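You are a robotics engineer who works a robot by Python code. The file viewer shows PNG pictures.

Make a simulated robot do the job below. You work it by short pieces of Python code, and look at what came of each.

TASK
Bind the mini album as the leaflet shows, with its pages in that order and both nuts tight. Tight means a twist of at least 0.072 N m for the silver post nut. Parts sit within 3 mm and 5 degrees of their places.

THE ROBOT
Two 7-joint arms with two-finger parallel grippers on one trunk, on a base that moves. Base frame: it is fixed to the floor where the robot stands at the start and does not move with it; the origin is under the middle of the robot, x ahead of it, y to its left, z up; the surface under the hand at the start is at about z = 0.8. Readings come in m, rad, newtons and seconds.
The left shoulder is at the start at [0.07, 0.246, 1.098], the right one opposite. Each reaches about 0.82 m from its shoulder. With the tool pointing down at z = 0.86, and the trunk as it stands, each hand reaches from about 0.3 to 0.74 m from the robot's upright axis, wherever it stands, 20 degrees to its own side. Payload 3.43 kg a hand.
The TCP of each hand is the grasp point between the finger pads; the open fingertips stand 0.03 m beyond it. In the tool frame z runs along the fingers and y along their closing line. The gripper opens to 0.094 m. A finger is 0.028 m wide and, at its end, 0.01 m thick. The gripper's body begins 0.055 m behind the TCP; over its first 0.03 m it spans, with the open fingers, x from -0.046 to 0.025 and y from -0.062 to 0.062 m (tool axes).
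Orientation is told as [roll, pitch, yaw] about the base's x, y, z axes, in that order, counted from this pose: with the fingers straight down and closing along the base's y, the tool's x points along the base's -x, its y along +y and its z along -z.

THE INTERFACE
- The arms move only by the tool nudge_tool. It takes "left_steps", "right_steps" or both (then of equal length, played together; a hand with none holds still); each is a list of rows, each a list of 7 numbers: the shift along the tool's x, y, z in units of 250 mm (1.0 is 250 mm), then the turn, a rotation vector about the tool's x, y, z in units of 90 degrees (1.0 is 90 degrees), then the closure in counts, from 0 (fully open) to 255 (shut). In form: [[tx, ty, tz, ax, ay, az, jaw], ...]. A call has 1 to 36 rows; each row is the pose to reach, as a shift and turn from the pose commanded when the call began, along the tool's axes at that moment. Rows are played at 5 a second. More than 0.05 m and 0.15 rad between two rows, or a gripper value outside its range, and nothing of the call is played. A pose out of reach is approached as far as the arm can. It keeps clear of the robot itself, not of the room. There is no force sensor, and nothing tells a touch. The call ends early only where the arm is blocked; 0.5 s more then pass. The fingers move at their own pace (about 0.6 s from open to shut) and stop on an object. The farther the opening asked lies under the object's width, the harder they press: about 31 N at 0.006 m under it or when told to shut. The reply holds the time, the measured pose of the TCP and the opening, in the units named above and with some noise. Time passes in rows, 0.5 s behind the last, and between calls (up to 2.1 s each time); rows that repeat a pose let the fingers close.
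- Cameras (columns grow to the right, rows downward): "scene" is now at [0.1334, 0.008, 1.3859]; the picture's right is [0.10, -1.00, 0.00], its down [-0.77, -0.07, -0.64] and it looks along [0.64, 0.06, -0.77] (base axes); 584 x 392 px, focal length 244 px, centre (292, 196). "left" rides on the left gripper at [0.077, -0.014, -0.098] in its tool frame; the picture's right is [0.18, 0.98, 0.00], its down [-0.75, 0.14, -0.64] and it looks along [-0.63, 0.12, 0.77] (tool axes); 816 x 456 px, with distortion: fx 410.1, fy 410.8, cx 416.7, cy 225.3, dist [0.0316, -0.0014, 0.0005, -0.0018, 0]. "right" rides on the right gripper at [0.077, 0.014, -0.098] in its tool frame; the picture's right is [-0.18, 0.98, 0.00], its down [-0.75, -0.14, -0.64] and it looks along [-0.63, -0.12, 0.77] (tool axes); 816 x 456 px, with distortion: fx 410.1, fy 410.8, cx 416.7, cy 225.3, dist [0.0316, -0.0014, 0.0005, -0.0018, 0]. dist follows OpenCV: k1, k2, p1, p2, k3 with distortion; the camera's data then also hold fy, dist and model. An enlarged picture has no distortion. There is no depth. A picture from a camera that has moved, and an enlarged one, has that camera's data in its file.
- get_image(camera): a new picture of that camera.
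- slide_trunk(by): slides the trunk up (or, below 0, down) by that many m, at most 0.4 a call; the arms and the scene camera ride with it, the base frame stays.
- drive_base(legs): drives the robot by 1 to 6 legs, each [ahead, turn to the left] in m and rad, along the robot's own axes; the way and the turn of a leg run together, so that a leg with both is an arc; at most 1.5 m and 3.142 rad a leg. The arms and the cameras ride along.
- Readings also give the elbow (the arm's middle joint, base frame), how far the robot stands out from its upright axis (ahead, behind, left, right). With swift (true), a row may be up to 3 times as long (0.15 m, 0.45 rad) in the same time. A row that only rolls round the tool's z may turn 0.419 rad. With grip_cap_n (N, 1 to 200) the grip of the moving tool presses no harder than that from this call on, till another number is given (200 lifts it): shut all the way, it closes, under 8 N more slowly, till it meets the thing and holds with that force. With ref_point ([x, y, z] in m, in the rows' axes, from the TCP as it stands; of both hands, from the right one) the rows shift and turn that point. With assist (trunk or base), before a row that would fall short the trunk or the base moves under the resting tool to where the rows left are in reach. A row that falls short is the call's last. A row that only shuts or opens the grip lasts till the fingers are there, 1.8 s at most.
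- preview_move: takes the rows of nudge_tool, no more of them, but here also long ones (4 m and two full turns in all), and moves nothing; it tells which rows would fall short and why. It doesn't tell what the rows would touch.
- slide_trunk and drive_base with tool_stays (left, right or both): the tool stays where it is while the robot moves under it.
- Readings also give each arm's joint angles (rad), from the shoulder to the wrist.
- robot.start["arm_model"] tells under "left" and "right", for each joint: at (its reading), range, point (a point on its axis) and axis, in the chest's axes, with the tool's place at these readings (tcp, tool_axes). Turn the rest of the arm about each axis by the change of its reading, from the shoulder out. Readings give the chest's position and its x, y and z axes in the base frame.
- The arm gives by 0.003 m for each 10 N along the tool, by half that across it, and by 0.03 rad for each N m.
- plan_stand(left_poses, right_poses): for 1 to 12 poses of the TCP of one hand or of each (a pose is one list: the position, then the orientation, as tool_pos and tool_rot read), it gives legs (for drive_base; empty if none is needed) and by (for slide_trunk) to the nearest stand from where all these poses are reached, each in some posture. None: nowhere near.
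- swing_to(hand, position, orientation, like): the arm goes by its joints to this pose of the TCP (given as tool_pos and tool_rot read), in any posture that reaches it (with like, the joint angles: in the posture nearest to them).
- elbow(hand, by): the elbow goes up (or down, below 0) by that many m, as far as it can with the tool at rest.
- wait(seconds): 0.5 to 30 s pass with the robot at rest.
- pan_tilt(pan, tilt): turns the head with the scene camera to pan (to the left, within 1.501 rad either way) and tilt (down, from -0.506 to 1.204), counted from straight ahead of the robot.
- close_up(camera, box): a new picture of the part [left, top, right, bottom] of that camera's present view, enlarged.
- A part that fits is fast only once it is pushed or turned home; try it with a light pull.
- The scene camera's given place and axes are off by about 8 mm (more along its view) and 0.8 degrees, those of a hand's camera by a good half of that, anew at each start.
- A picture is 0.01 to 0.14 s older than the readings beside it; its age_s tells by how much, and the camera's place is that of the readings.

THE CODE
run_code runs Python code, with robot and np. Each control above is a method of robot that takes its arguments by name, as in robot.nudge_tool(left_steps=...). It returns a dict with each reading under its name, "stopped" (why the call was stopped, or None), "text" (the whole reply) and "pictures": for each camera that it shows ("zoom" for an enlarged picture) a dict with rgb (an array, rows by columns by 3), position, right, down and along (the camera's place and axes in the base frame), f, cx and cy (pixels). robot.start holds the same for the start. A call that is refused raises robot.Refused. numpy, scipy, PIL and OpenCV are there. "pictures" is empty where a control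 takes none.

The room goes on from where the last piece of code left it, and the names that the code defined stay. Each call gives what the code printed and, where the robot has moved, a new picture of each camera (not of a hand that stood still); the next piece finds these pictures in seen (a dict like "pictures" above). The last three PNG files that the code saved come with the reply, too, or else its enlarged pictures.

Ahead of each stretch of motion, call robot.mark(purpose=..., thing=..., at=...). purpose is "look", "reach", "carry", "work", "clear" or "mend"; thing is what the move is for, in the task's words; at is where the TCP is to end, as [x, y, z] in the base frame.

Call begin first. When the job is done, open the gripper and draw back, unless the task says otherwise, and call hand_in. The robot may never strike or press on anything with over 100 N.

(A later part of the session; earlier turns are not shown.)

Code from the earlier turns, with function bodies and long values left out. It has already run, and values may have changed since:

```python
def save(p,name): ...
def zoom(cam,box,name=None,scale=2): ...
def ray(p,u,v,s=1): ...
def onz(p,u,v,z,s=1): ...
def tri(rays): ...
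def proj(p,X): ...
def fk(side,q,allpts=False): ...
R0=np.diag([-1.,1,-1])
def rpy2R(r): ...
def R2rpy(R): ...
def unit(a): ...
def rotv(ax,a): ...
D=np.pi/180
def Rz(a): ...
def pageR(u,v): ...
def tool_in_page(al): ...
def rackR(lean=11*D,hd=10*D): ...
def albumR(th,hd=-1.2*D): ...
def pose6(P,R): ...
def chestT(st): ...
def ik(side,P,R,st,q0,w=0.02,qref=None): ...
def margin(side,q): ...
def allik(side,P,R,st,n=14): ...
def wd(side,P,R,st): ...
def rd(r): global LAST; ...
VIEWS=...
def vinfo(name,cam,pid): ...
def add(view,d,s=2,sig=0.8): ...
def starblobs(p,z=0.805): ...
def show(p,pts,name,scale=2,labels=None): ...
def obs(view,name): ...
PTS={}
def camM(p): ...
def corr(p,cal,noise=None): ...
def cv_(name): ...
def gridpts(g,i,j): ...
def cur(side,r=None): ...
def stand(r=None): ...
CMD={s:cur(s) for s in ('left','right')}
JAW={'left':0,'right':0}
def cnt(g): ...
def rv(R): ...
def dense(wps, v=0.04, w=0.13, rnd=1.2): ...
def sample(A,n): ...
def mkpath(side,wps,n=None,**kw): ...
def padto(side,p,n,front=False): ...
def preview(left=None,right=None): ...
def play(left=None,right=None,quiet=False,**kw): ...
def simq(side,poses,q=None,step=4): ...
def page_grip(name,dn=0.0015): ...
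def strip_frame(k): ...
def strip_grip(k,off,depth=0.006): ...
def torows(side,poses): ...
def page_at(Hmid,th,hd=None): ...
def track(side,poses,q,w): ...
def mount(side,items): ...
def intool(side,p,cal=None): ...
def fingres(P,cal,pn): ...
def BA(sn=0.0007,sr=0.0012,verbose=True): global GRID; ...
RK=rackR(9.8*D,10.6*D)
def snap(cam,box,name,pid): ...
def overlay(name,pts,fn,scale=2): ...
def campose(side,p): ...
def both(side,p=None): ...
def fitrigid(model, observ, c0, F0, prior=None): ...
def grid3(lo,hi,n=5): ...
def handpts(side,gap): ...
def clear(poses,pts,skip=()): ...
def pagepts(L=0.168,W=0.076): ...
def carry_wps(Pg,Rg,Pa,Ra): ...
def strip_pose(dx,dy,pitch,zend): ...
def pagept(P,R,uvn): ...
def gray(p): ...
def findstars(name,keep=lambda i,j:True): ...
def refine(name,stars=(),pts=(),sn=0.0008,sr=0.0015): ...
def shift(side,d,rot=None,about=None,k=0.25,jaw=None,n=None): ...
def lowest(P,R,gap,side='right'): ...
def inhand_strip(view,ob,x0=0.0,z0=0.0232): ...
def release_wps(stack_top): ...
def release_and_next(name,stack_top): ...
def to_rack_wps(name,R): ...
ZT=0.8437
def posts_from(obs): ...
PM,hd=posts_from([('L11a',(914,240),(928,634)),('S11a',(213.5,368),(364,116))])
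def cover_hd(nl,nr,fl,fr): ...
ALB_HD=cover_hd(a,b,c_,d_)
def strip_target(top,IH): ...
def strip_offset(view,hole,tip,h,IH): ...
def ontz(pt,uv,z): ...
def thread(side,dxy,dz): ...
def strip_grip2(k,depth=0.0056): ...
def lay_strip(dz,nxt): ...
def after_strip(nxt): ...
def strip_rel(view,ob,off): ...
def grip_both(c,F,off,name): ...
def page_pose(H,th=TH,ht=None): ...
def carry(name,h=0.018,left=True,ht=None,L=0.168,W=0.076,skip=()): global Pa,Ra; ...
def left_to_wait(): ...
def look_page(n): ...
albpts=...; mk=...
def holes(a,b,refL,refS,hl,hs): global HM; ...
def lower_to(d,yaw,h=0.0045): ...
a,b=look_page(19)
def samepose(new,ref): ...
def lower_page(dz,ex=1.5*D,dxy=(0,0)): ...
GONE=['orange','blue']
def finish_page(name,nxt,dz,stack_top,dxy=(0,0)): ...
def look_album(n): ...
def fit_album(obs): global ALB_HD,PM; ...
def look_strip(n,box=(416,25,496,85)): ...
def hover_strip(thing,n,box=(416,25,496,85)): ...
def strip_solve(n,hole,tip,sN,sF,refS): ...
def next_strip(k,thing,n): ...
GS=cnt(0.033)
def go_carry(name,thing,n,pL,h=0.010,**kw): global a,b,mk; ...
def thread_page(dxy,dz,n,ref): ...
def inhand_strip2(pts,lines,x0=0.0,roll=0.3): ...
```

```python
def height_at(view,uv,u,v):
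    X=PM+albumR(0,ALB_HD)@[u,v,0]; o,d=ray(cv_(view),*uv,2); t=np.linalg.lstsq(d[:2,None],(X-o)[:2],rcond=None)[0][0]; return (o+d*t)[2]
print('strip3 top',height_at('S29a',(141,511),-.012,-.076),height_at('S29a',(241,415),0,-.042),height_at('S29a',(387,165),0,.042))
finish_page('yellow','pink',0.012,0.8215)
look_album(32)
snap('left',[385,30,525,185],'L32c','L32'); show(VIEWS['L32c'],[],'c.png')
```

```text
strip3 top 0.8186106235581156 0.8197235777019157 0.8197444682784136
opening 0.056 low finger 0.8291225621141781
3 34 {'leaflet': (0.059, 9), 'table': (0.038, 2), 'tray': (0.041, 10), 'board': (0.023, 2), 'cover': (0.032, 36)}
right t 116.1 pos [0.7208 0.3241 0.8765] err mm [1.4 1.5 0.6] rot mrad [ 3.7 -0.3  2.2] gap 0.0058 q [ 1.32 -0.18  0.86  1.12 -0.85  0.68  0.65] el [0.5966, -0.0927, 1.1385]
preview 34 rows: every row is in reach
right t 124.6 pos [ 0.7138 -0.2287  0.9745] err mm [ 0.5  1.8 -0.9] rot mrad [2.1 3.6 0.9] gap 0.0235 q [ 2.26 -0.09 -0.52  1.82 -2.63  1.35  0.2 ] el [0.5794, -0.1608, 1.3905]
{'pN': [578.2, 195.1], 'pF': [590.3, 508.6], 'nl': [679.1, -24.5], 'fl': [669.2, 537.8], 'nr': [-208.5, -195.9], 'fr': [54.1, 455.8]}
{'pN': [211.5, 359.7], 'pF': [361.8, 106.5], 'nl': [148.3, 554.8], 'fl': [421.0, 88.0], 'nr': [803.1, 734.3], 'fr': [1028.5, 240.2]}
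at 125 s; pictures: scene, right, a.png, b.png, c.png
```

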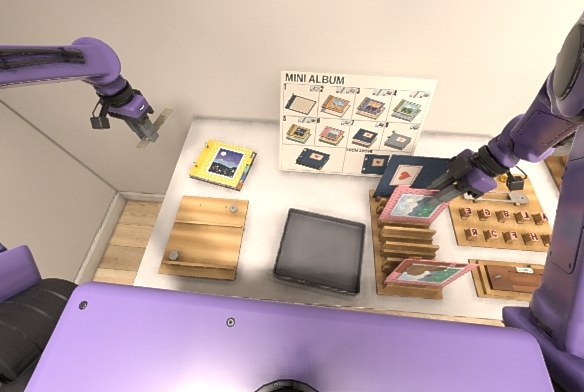

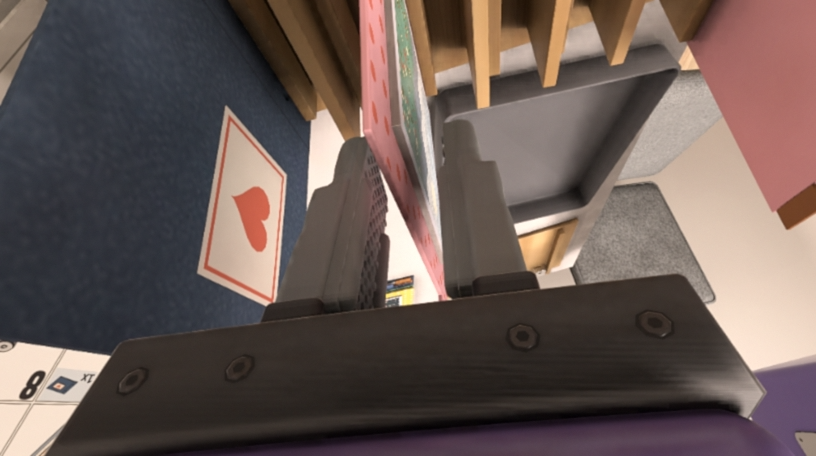

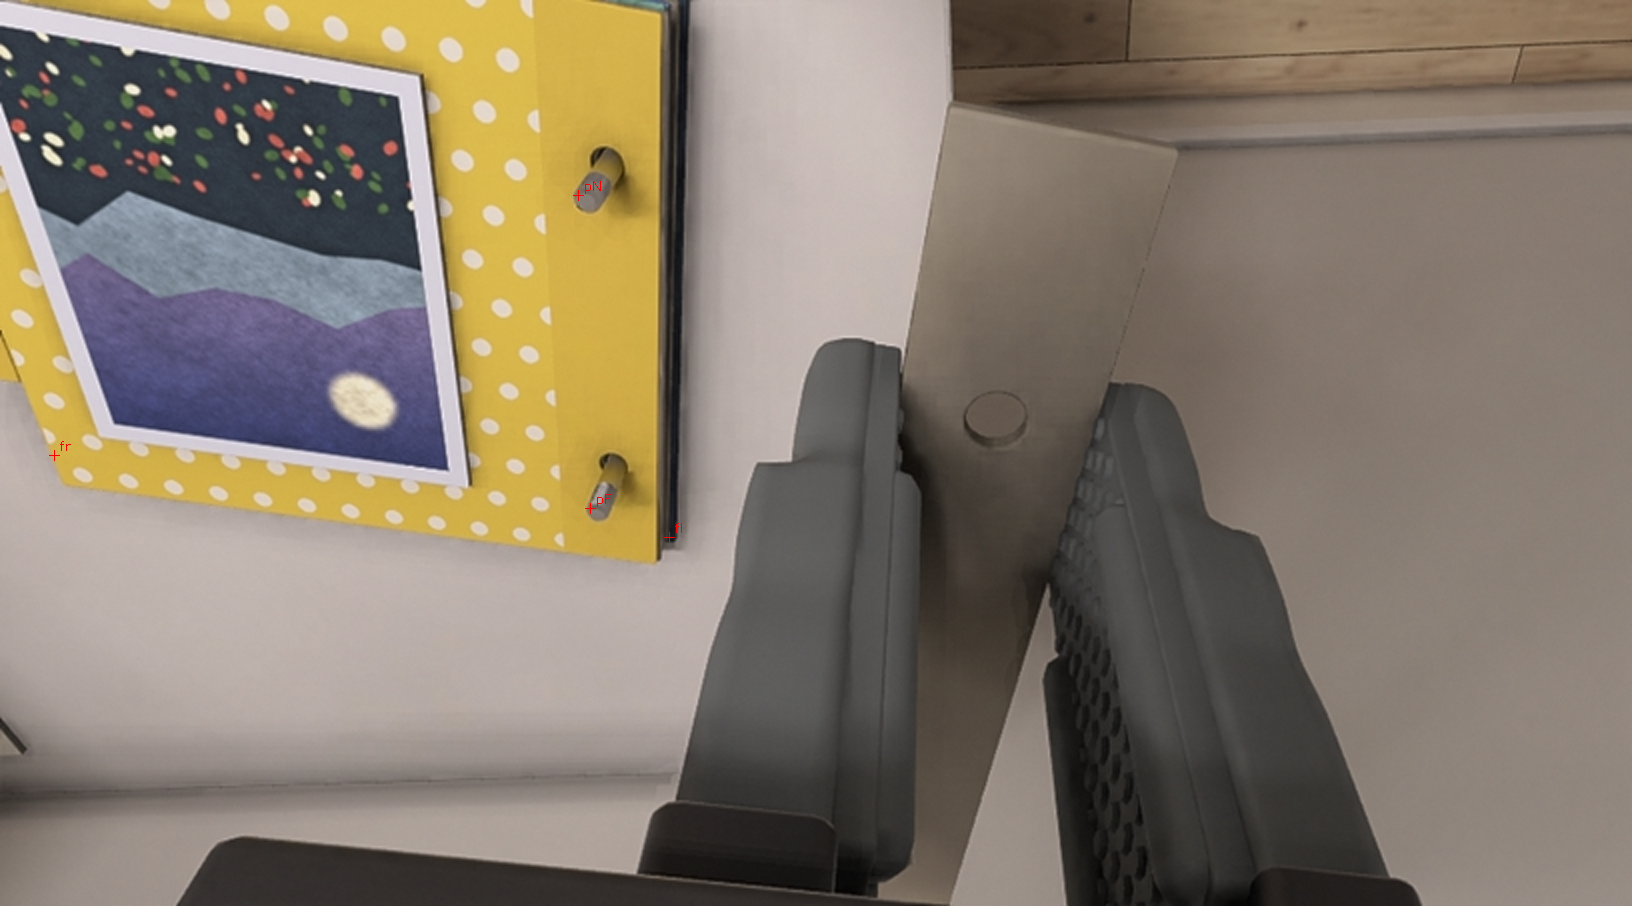

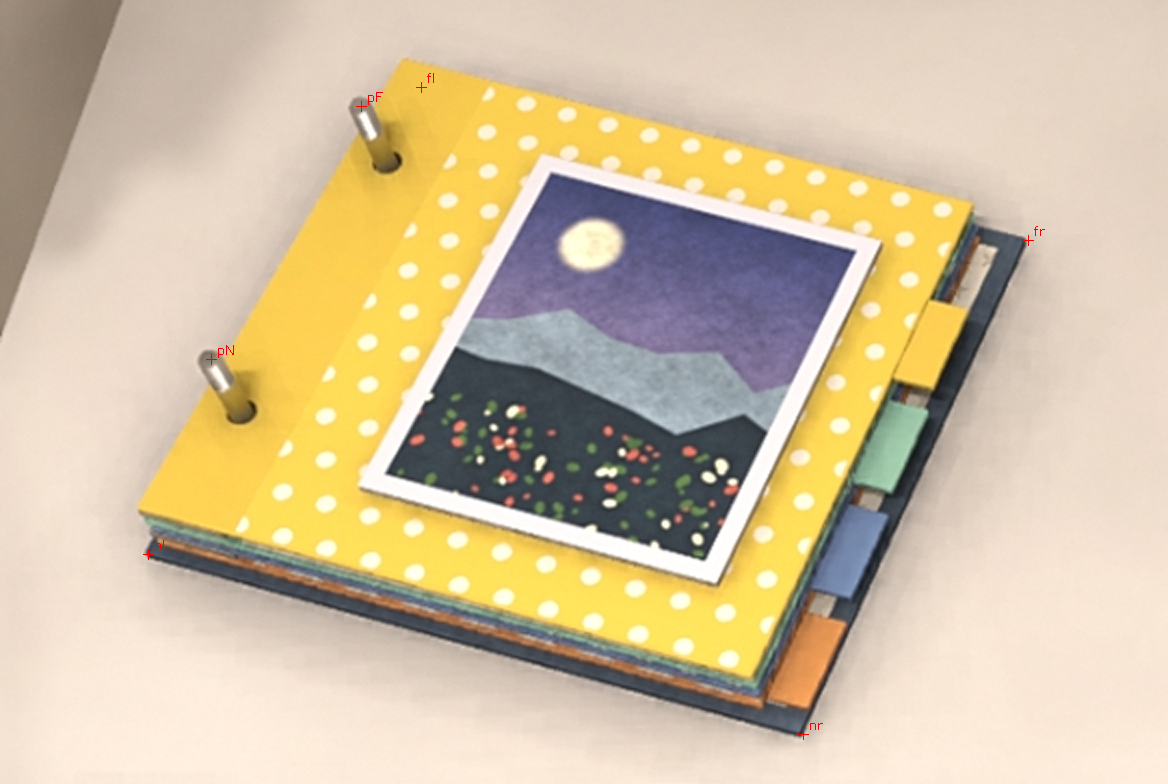

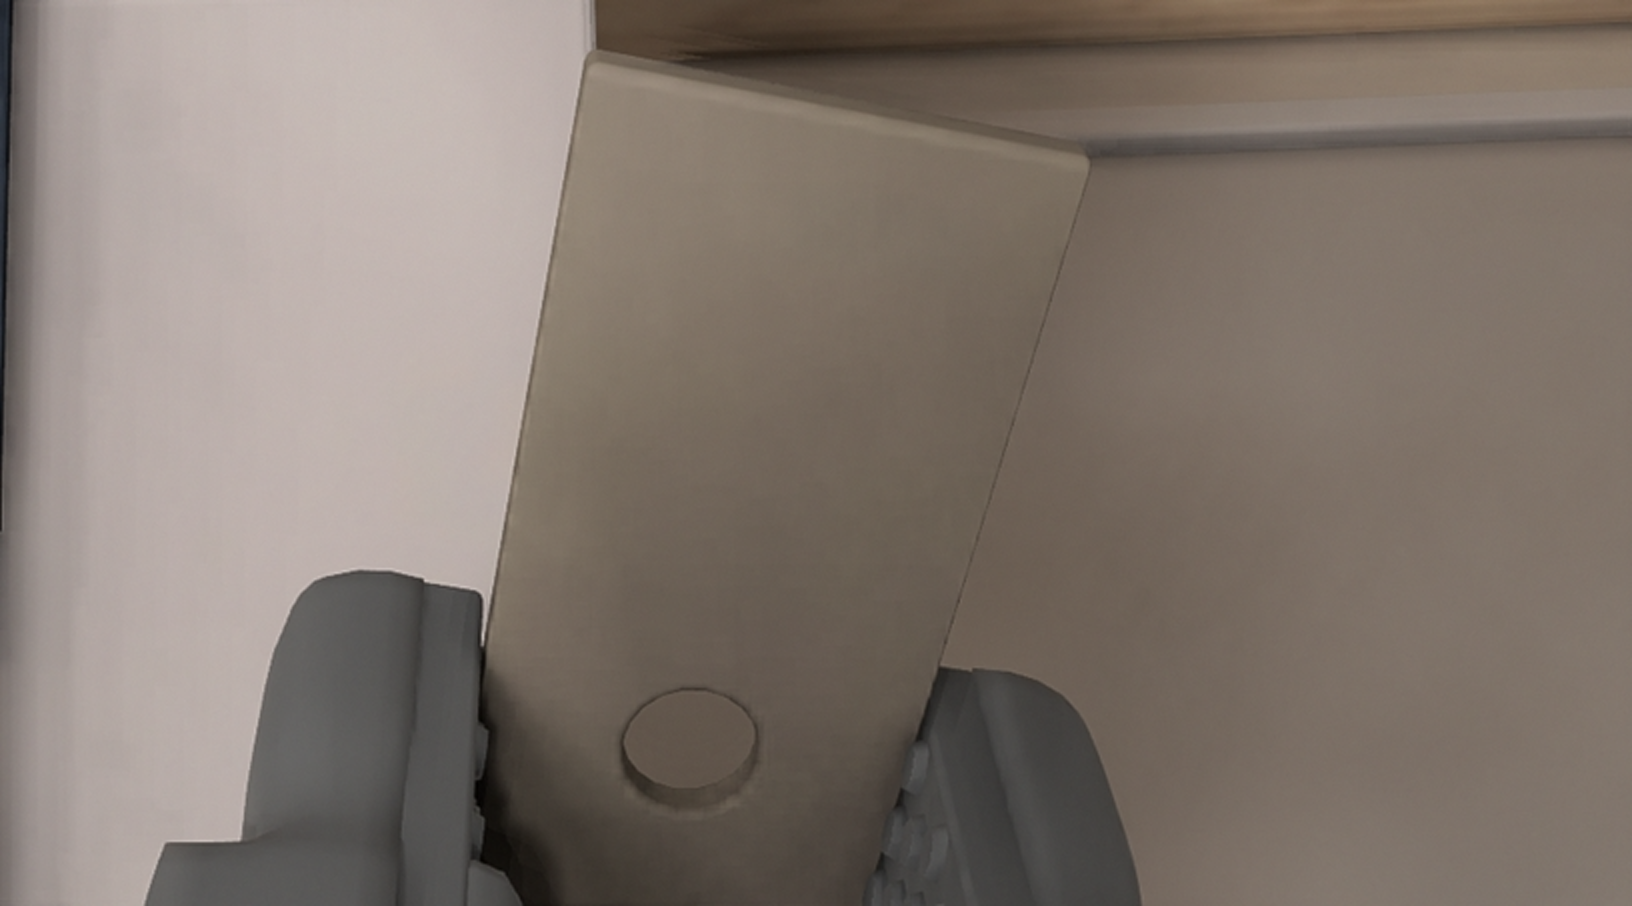

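```python
fit_album({'S32a':{'nl':(147,554),'nr':(801,734),'fr':(1026,239),'pN':(209,357),'pF':(360,104)}})
IH=inhand_strip2([('L32c','n',690,749),('L32c','nr',585,66),('L32c','nl',1090,165)],[('L32c','nr','fr',484,655),('L32c','nl','fl',941,665),('L32a','nl','fl',948,905),('L32a','nl','fl',1046,585)],x0=-0.03,roll=0.1)
def hover_strip(thing,n,box=(416,25,496,85),h=0.009):
    Ph,Rh=strip_target(ZT+h,IH)
    pL=mkpath('left',[(Ph+[0,0,0.03],Rh,255,0.8),(Ph,Rh,255,0.25)])
    r=preview(left=pL); assert 'every row' in r['text']
    robot.mark(purpose='carry',thing=thing,at=[float(x) for x in Ph-[0,0,0.02]])
    play(left=pL); look_strip(n,box)
hover_strip('fourth spacer strip',33,box=(393,127,473,187),h=0.008)
```

```text
album [0.7521 0.4637 0.8437] -0.0259 moved [ 0.3  0.7 -0.6] [-0.4 -0.5 -0.2 -0.5  0.3  0.1  0.3  0.5  0.   0.5]
in hand [-32.1   0.   23.2] roll,pitch,yaw deg [ 1.5  0.4 -0. ] [ 0.   0.1  0.1  0.   1.8  0.5 -0.1 -2.3 -0.1  1.5]
preview 10 rows: every row is in reach
left t 126.9 pos [0.7199 0.4638 0.8744] err mm [ 0.  -1.3 -0.3] rot mrad [ 0.5  0.2 -2.9] gap 0.0229 q [ 1.93  0.64  0.42  1.37 -0.65 -0.92  0.3 ] el [0.4651, 0.4743, 1.2859]
left reading-cmd [ 0.  -1.3 -0.3] [ 0.5  0.2 -2.9] cam-cmd [1.5 0.2 0.5] [-0.3 -2.1 -4.3]
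{'pN': [271.4, 356.8], 'pF': [423.0, 101.9], 'nl': [207.7, 553.3], 'fl': [483.0, 83.5], 'nr': [866.9, 734.4], 'fr': [1094.5, 237.0]}
at 127 s; pictures: scene, left, a.png, b.png
```

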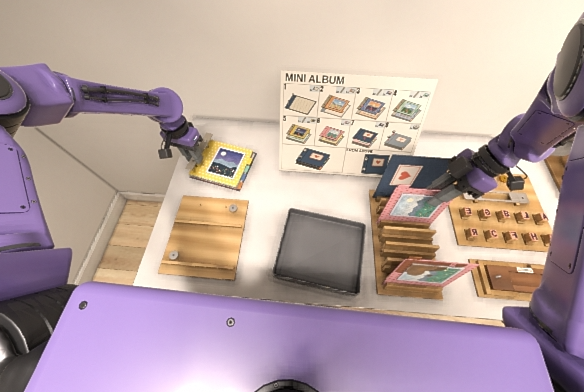

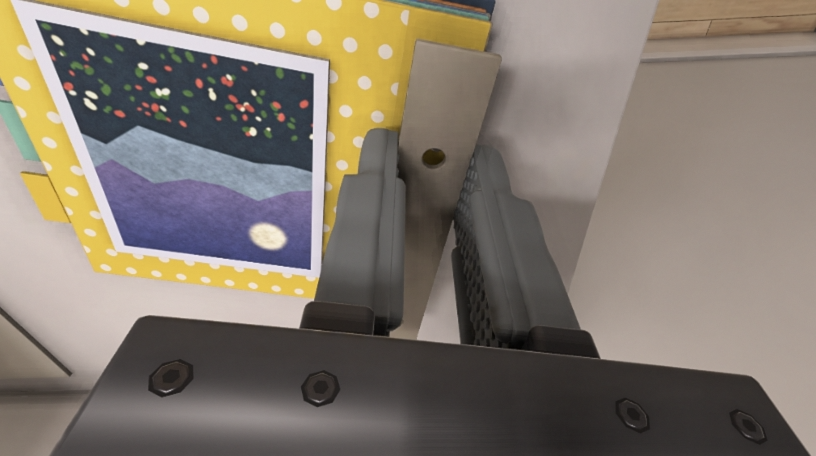

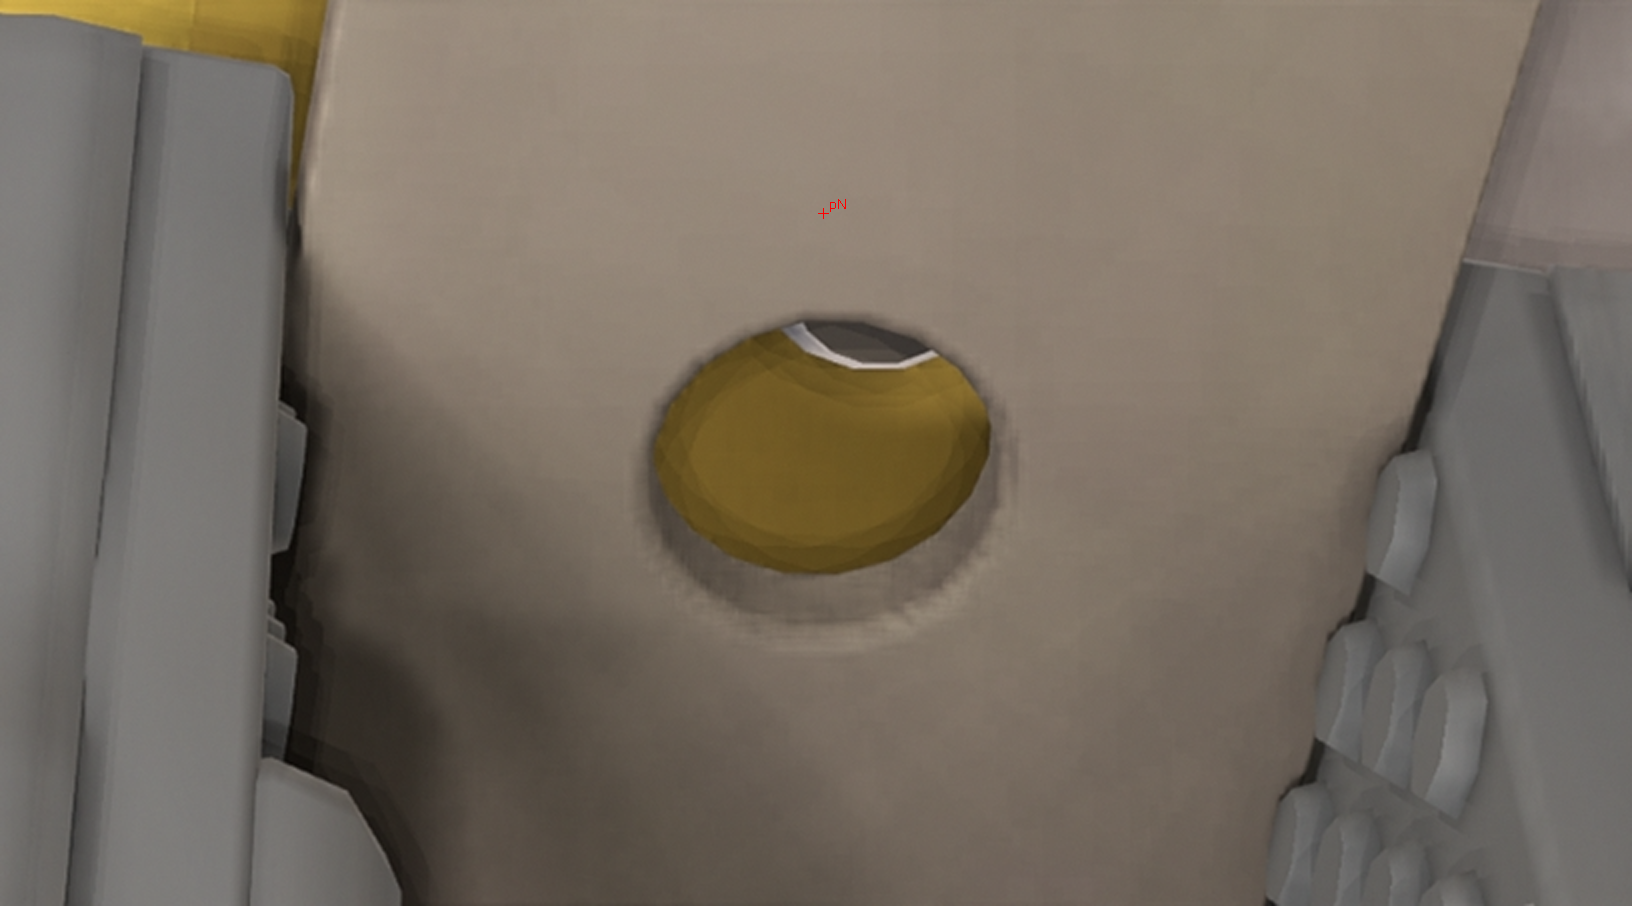

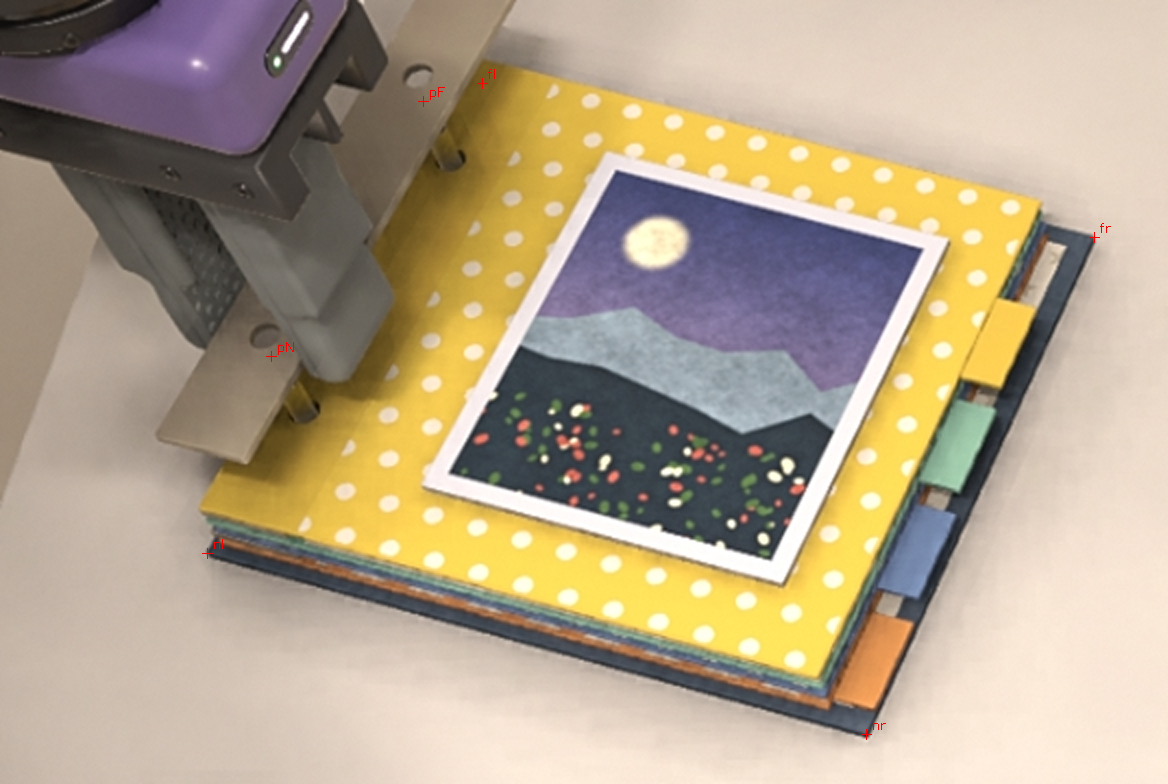

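```python
dl,h=strip_solve(33,(823,473),(888,286),(265,336),(418,76),{'nl':(208,554),'nr':(867,735),'fr':(1094,237)})
```

```text
S33a 3 noise [ 0.  -0.   0.1  0.2  0.1 -0.4] rms px 0.11
h 0.009000000000000001 left [-0.27 -1.66] scene [ 0.38 -1.54] far [ 1.45 -0.98]
at 127 s; pictures: none, as the robot has not moved
```

```python
play(left=thread('left',np.array([-0.0002,0.0015]),0.009)); look_strip(34,box=(393,127,473,187))
```

```text
left t 127.9 pos [0.7184 0.466  0.8667] err mm [-1.3 -0.6  1. ] rot mrad [ 0.5  0.2 -2.9] gap 0.0229 q [ 1.91  0.64  0.42  1.36 -0.65 -0.91  0.29] el [0.4665, 0.4746, 1.2801]
left reading-cmd [-1.3 -0.6  1. ] [ 0.5  0.2 -2.9] cam-cmd [-0.  -0.3  0.7] [-0.6 -1.2 -5. ]
{'pN': [271.6, 357.0], 'pF': [423.3, 102.1], 'nl': [208.0, 553.5], 'fl': [483.2, 83.6], 'nr': [867.2, 734.7], 'fr': [1094.8, 237.2]}
at 128 s; pictures: scene, left, a.png, b.png
```

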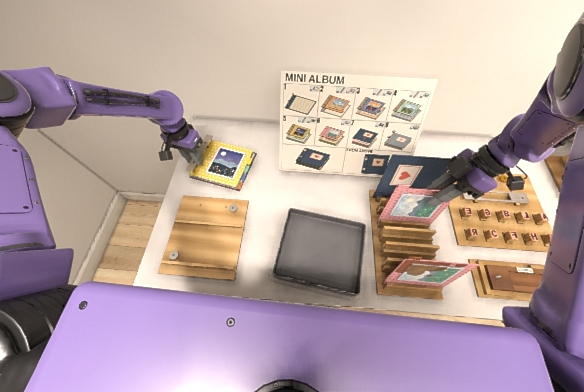

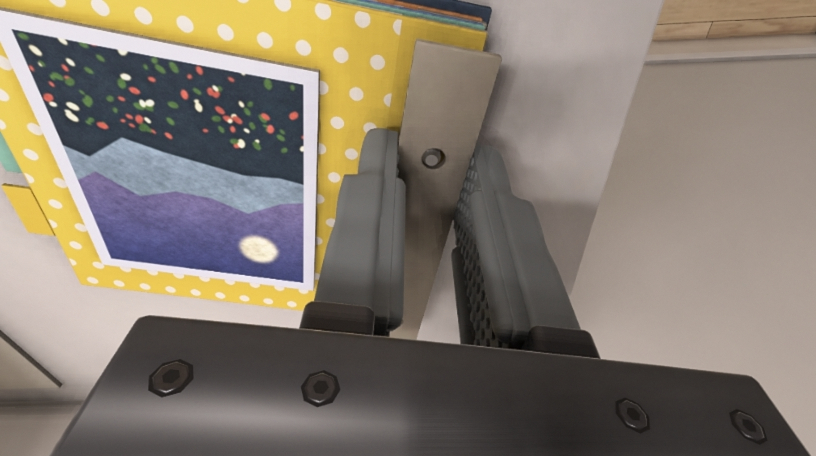

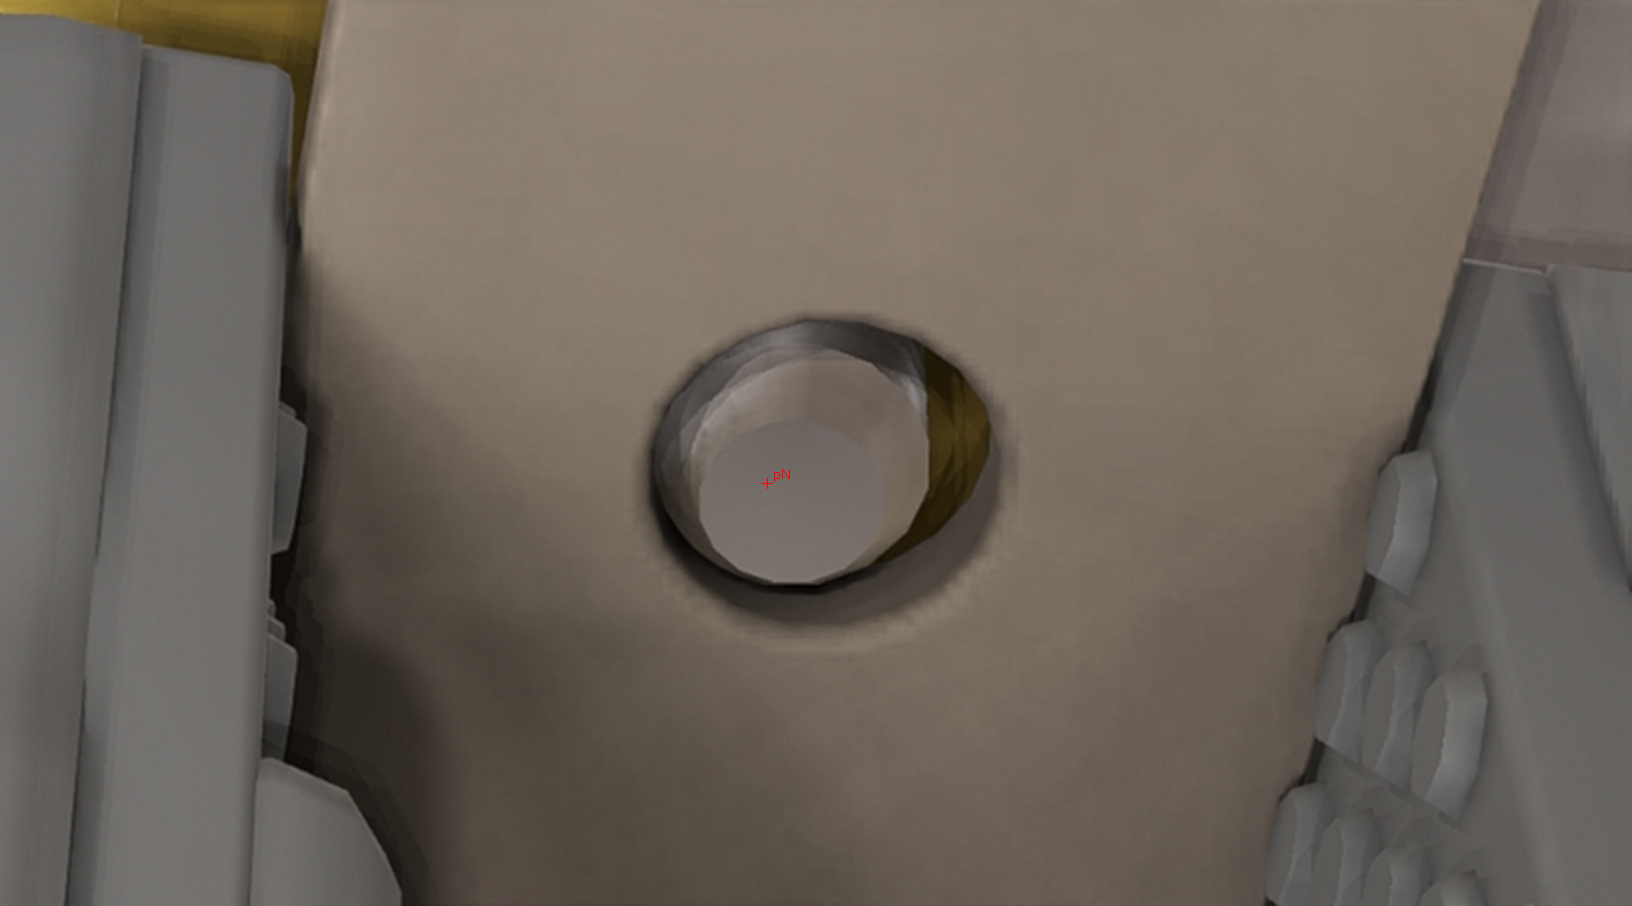

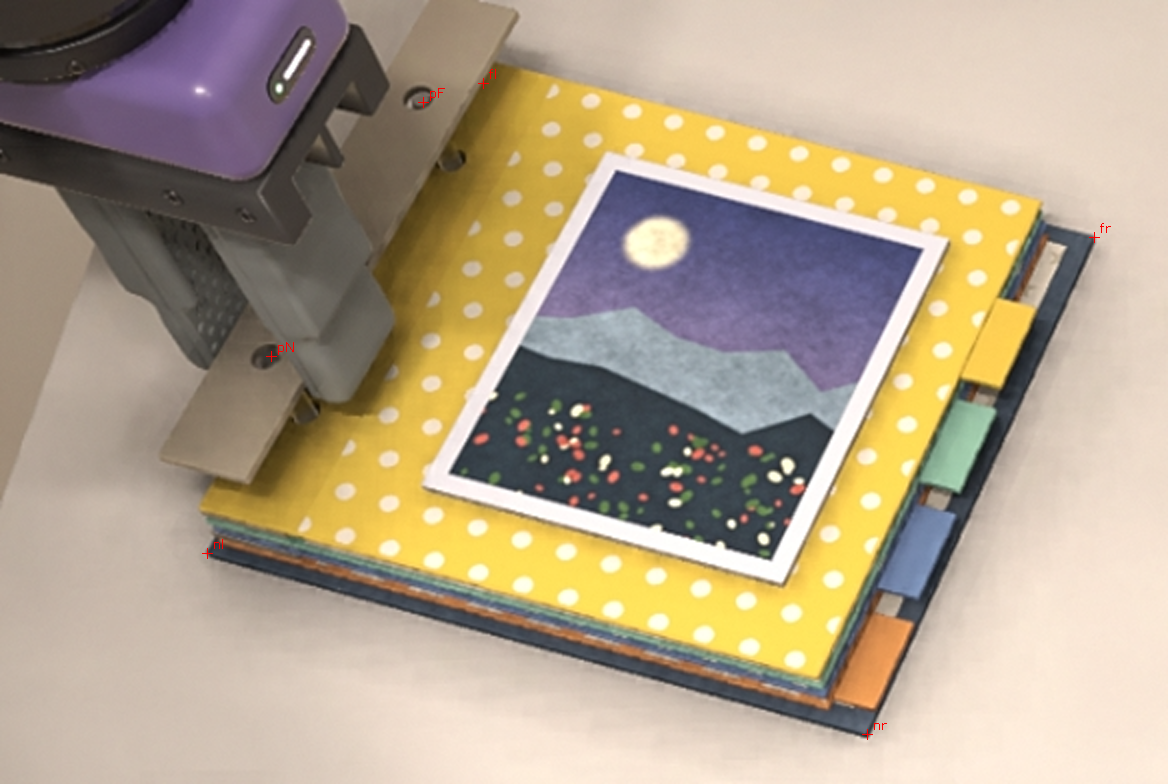

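```python
P,R=CMD['left']
play(left=[(P+dd,R,255) for dd in np.array([[.0004,-.0003,-.0003],[.0006,-.0005,-.0015],[.0006,-.0005,-.0032],[.0006,-.0005,-.005]])])
snap('scene',[178,135,258,195],'S35a','S35'); overlay('S35a',albpts(),'a.png');
```

```text
left t 129.0 pos [0.7201 0.4675 0.8605] err mm [-0.2  1.4 -0.2] rot mrad [ 0.5  0.2 -2.9] gap 0.0229 q [ 1.89  0.64  0.43  1.34 -0.64 -0.9   0.28] el [0.4686, 0.4729, 1.2724]
at 129 s; pictures: scene, left, a.png
```

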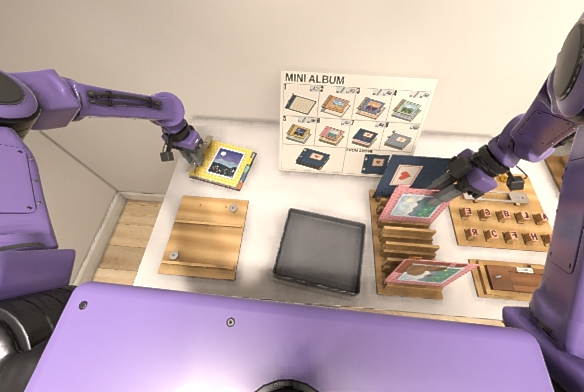

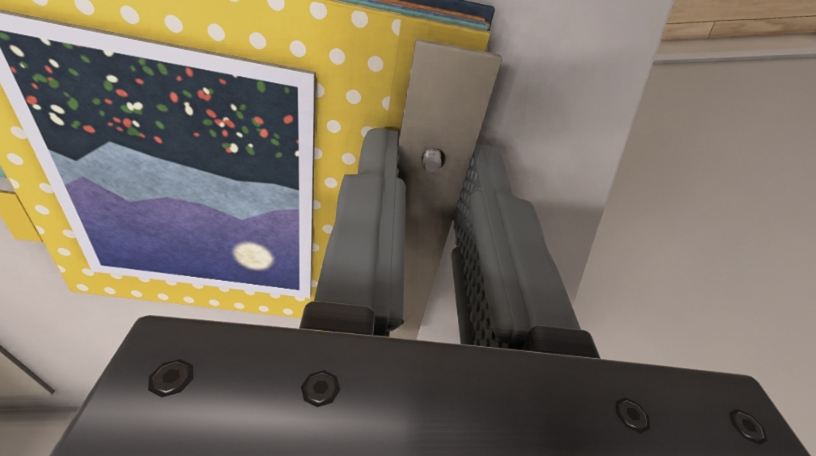

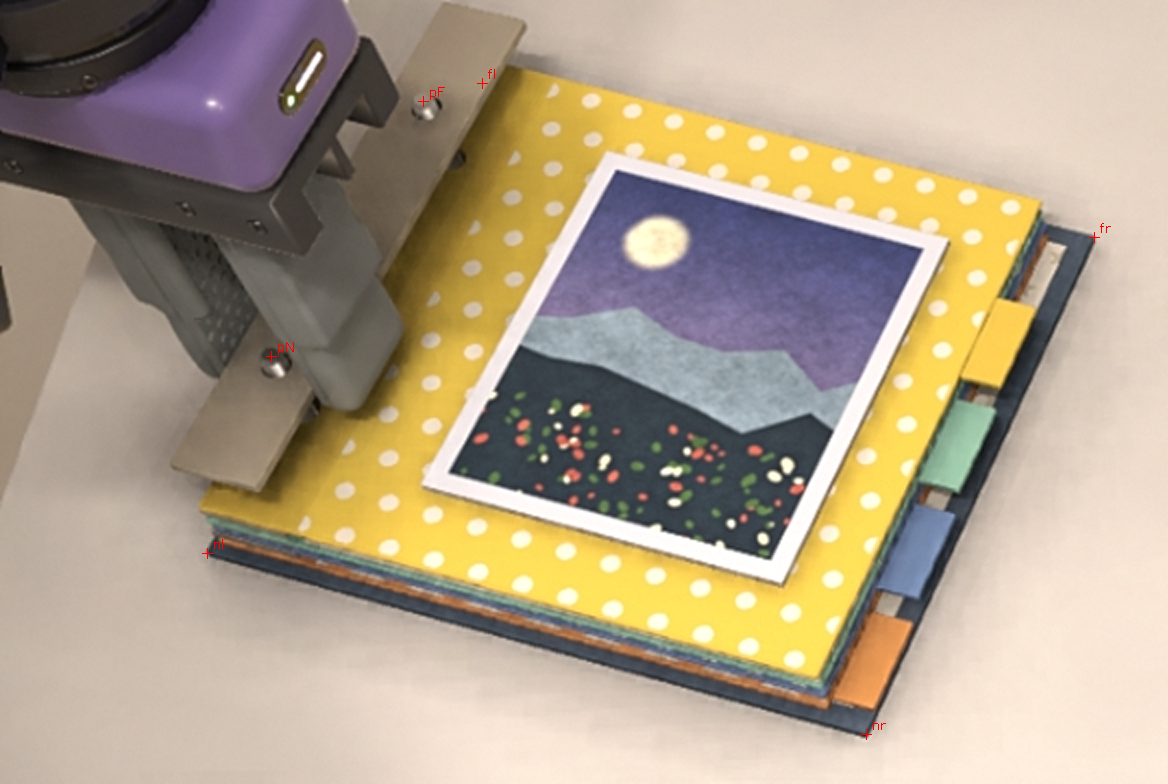

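```python
play(left=lay_strip(0.009,None))
NZ=0.020   # the nut's top in the tool's z
Rn1=Rz(-48*D)@R0; Pn1=PTS['nut1']+[0,0,NZ]
robot.mark(purpose='reach',thing='first silver post nut',at=[float(x) for x in Pn1])
P,R=CMD['left']; GN=cnt(0.036)
pL=mkpath('left',[(P+[0,0,0.05],R,GS,0.6),(np.array([0.66,0.39,0.915]),Rz(-24*D)@R0,GN),(Pn1+[0,0,0.055],Rn1,GN),(Pn1+[0,0,0.03],Rn1,GN,0.5)],rnd=1.0)
r=preview(left=pL); assert 'every row' in r['text']
play(left=pL)
snap('left',[330,50,560,230],'L36a','L36'); both('left',VIEWS['L36a']); print(overlay('L36a',{'nut':PTS['nut1']},'a.png'))
snap('scene',[178,135,268,195],'S36a','S36'); print(overlay('S36a',albpts(),'b.png'))
```

```text
left t 130.3 pos [0.7207 0.4647 0.8516] err mm [ 0.4 -1.4 -0.1] rot mrad [ 0.6  1.2 -2.9] gap 0.0329 q [ 1.86  0.62  0.43  1.32 -0.64 -0.89  0.27] el [0.4723, 0.4724, 1.2713]
preview 12 rows: every row is in reach
left t 133.3 pos [0.5999 0.292  0.8699] err mm [-1.5  0.3 -1.2] rot mrad [ 0.5 -3.6 -1.2] gap 0.0357 q [ 2.12  0.47  0.38  2.05 -1.25 -0.66  0.35] el [0.4769, 0.435, 1.338]
left reading-cmd [-1.5  0.3 -1.2] [ 0.5 -3.6 -1.2] cam-cmd [-1.1 -0.1 -0.2] [ 0.8 -2.3 -0. ]
{'nut': [725.5, 483.2]}
{'pN': [208.7, 358.6], 'pF': [359.2, 105.7], 'nl': [145.6, 553.6], 'fl': [418.7, 87.3], 'nr': [799.6, 733.2], 'fr': [1025.5, 239.6]}
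at 133 s; pictures: scene, left, a.png, b.png
```

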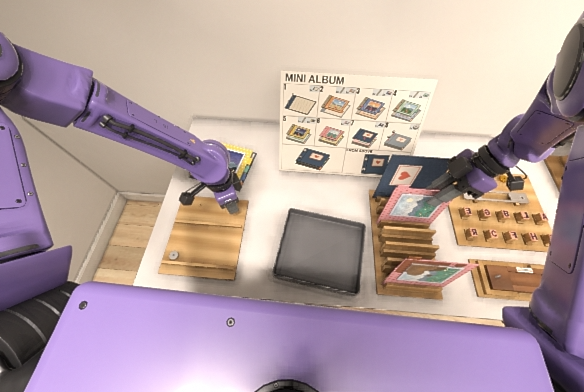

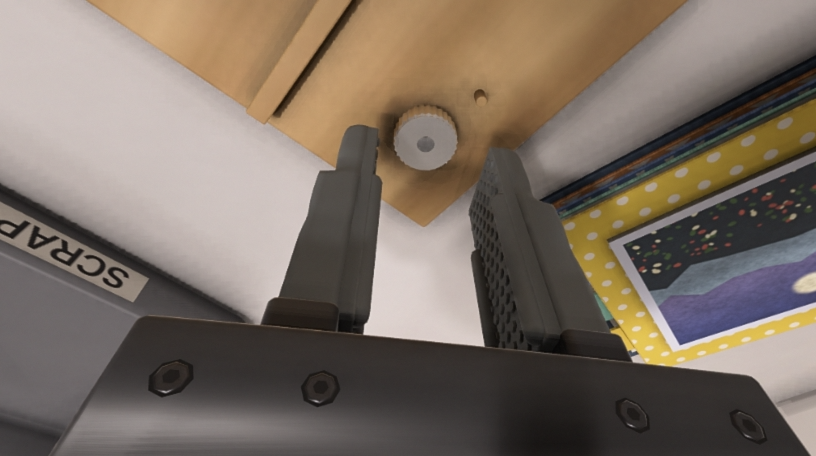

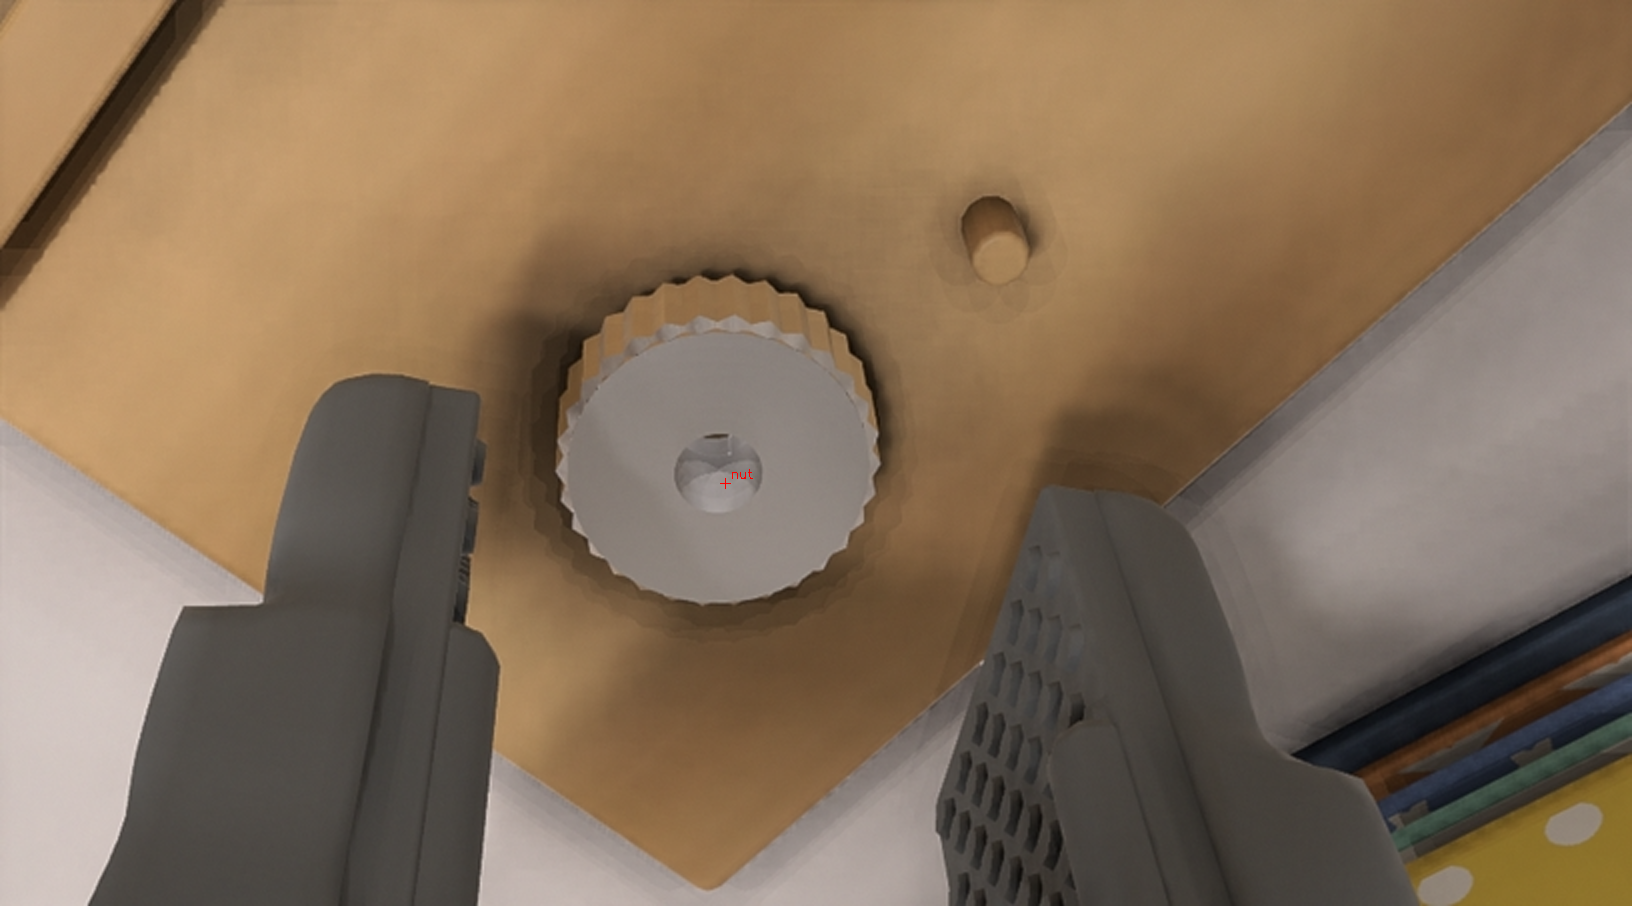

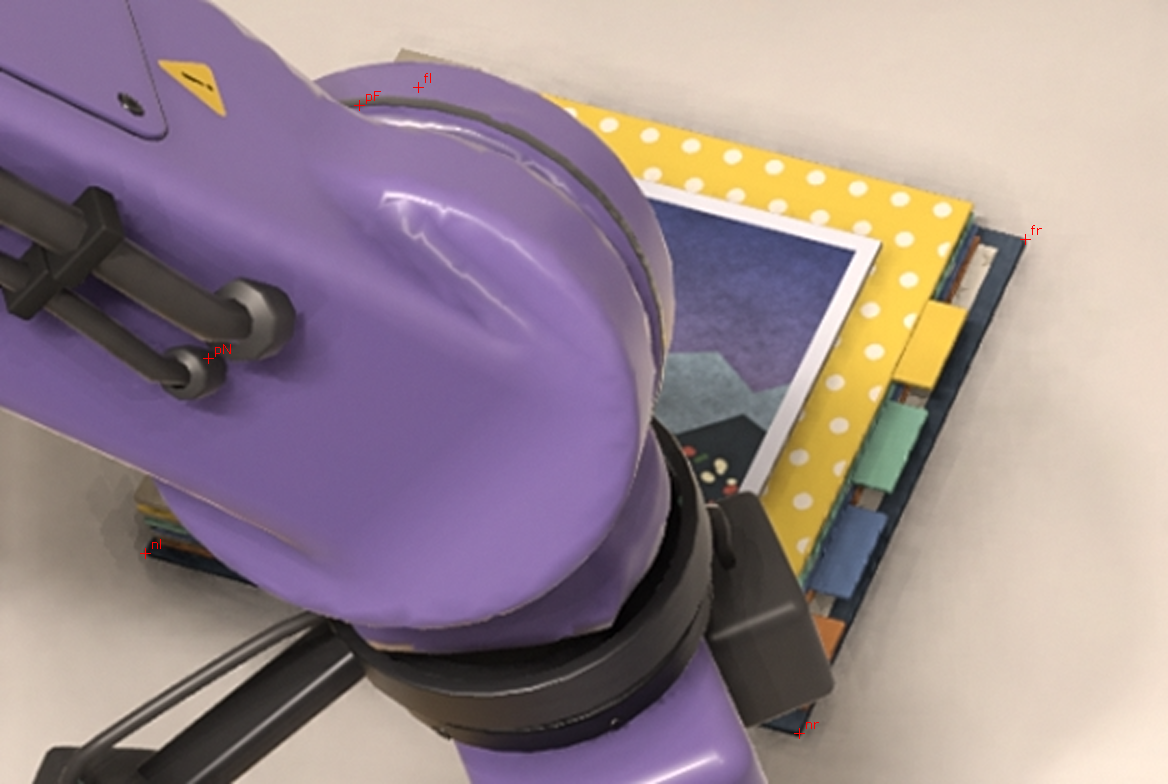

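```python
pt=intool('left',VIEWS['L36a']); zt=0.0492
C=ontz(pt,(718,473),zt); print(C, 'outer',np.linalg.norm(ontz(pt,(556,470),zt+.001)-ontz(pt,(882,455),zt+.001)),'hole',np.linalg.norm(ontz(pt,(674,475),zt)-ontz(pt,(762,472),zt)))
for t in (0.010,0.011,0.012,0.013,0.014): print(t,ontz(pt,(733,273),zt+t-0.0008)-C)
print('peg top',ontz(pt,(999,258),0.054),'board corner',ontz(pt,(709,892),0.0625))
```

```text
[ 0.0005 -0.      0.0492] outer 0.025057783409094272 hole 0.0067400148009802326
0.01 [ 0.012  -0.0009  0.0092]
0.011 [ 0.0116 -0.0008  0.0102]
0.012 [ 0.0112 -0.0007  0.0112]
0.013 [ 0.0108 -0.0006  0.0122]
0.014 [ 0.0104 -0.0005  0.0132]
peg top [0.0189 0.0176 0.054 ] board corner [-0.0517  0.0096  0.0625]
at 133 s; pictures: none, as the robot has not moved
```

```python
NZ=0.0222
P,R=CMD['left']; Pd=P+R@(C-[0,0,NZ])+np.array([-0.0006,0,0.0002])
pL=mkpath('left',[(Pd,R,GN,0.25)],rnd=0.8)+[(Pd,R,255)]*3
mP,_=both('right'); Pg,Rg=page_grip('pink'); dn=(RK[:,2]@(Pg-mP)); P2=CMD['right'][0]+RK[:,2]*dn*0.6
pR=mkpath('right',[(P2,CMD['right'][1],JAW['right'],0.1)],n=len(pL)-3)+[(P2,CMD['right'][1],255)]*3
play(left=pL,right=pR)
pR=carry('pink',h=0.011,skip=tuple(GONE)); preview(right=pR); simq('right',pR,step=2);
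```

```text
right reading-cmd [ 0.5  1.4 -0.8] [ 2.2  2.7 -1.5] cam-cmd [-0.3 -0.2 -0.2] [2.5 3.9 0.1]
left t 135.6 pos [0.6009 0.2921 0.8434] err mm [ 0.4  0.  -0.9] rot mrad [ 0.6 -2.2 -1.2] gap 0.0233 q [ 2.04  0.43  0.36  2.   -1.3  -0.6   0.37] el [0.491, 0.4226, 1.3214]
right t 135.6 pos [ 0.7133 -0.2291  0.9744] err mm [ 0.2  1.4 -1.1] rot mrad [1.4 9.9 3.9] gap 0.0057 q [ 2.26 -0.09 -0.52  1.81 -2.64  1.36  0.2 ] el [0.5765, -0.1628, 1.386]
29 page {'table': (0.05, 25), 'tray': (0.04, 0), 'rack': (0.019, 0)} 
hand {'table': (0.055, 28), 'board': (0.035, 28), 'cover': (0.032, 0)}
preview 29 rows: every row is in reach
0 [ 0.713 -0.23   0.977] [ 2.25 -0.12 -0.55  1.82 -2.6   1.38  0.17] el [ 0.58 -0.15  1.39] e 0.0
2 [ 0.718 -0.23   1.003] [ 2.29 -0.15 -0.58  1.82 -2.65  1.46  0.16] el [ 0.57 -0.15  1.4 ] e 0.0
4 [ 0.718 -0.205  1.028] [ 2.38 -0.19 -0.53  1.85 -2.68  1.47  0.24] el [ 0.55 -0.14  1.42] e 0.0
6 [ 0.705 -0.129  1.038] [ 2.53 -0.2  -0.28  1.93 -2.69  1.31  0.5 ] el [ 0.52 -0.13  1.44] e 0.0
8 [ 0.693 -0.053  1.048] [ 2.61 -0.2  -0.06  1.94 -2.68  1.19  0.76] el [ 0.5  -0.13  1.46] e 0.0
10 [ 0.687 -0.004  1.046] [ 2.57 -0.11  0.06  1.92 -2.6   1.13  0.98] el [ 0.51 -0.15  1.45] e 0.0
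12 [0.683 0.042 1.041] [ 2.5   0.    0.19  1.92 -2.49  0.99  1.19] el [ 0.54 -0.17  1.44] e 0.0
14 [0.678 0.088 1.037] [ 2.4   0.13  0.35  1.93 -2.35  0.78  1.36] el [ 0.56 -0.2   1.42] e 0.0
16 [0.673 0.133 1.033] [ 2.22  0.28  0.56  1.94 -2.15  0.51  1.43] el [ 0.59 -0.24  1.38] e 0.0
18 [0.673 0.179 1.023] [ 1.84  0.47  0.94  1.91 -1.75  0.12  1.18] el [ 0.62 -0.28  1.28] e 0.0
20 [0.689 0.223 0.992] [ 1.03  0.48  1.68  1.78 -2.13 -0.36  1.4 ] el [ 0.59 -0.28  1.09] e 0.0
22 [0.704 0.267 0.96 ] [ 0.63  0.22  2.02  1.59 -2.4  -0.45  1.45] el [ 0.53 -0.22  1.  ] e 0.0
24 [0.718 0.309 0.928] [ 0.41 -0.08  2.25  1.35 -2.62 -0.39  1.39] el [ 0.46 -0.14  0.97] e 0.0
26 [0.72  0.322 0.9  ] [ 0.4  -0.15  2.27  1.2  -2.6  -0.29  1.26] el [ 0.46 -0.13  0.97] e 0.0
28 [0.72  0.322 0.894] [ 0.4  -0.15  2.27  1.18 -2.58 -0.27  1.23] el [ 0.46 -0.12  0.97] e 0.0
at 136 s; pictures: scene, right, left
```

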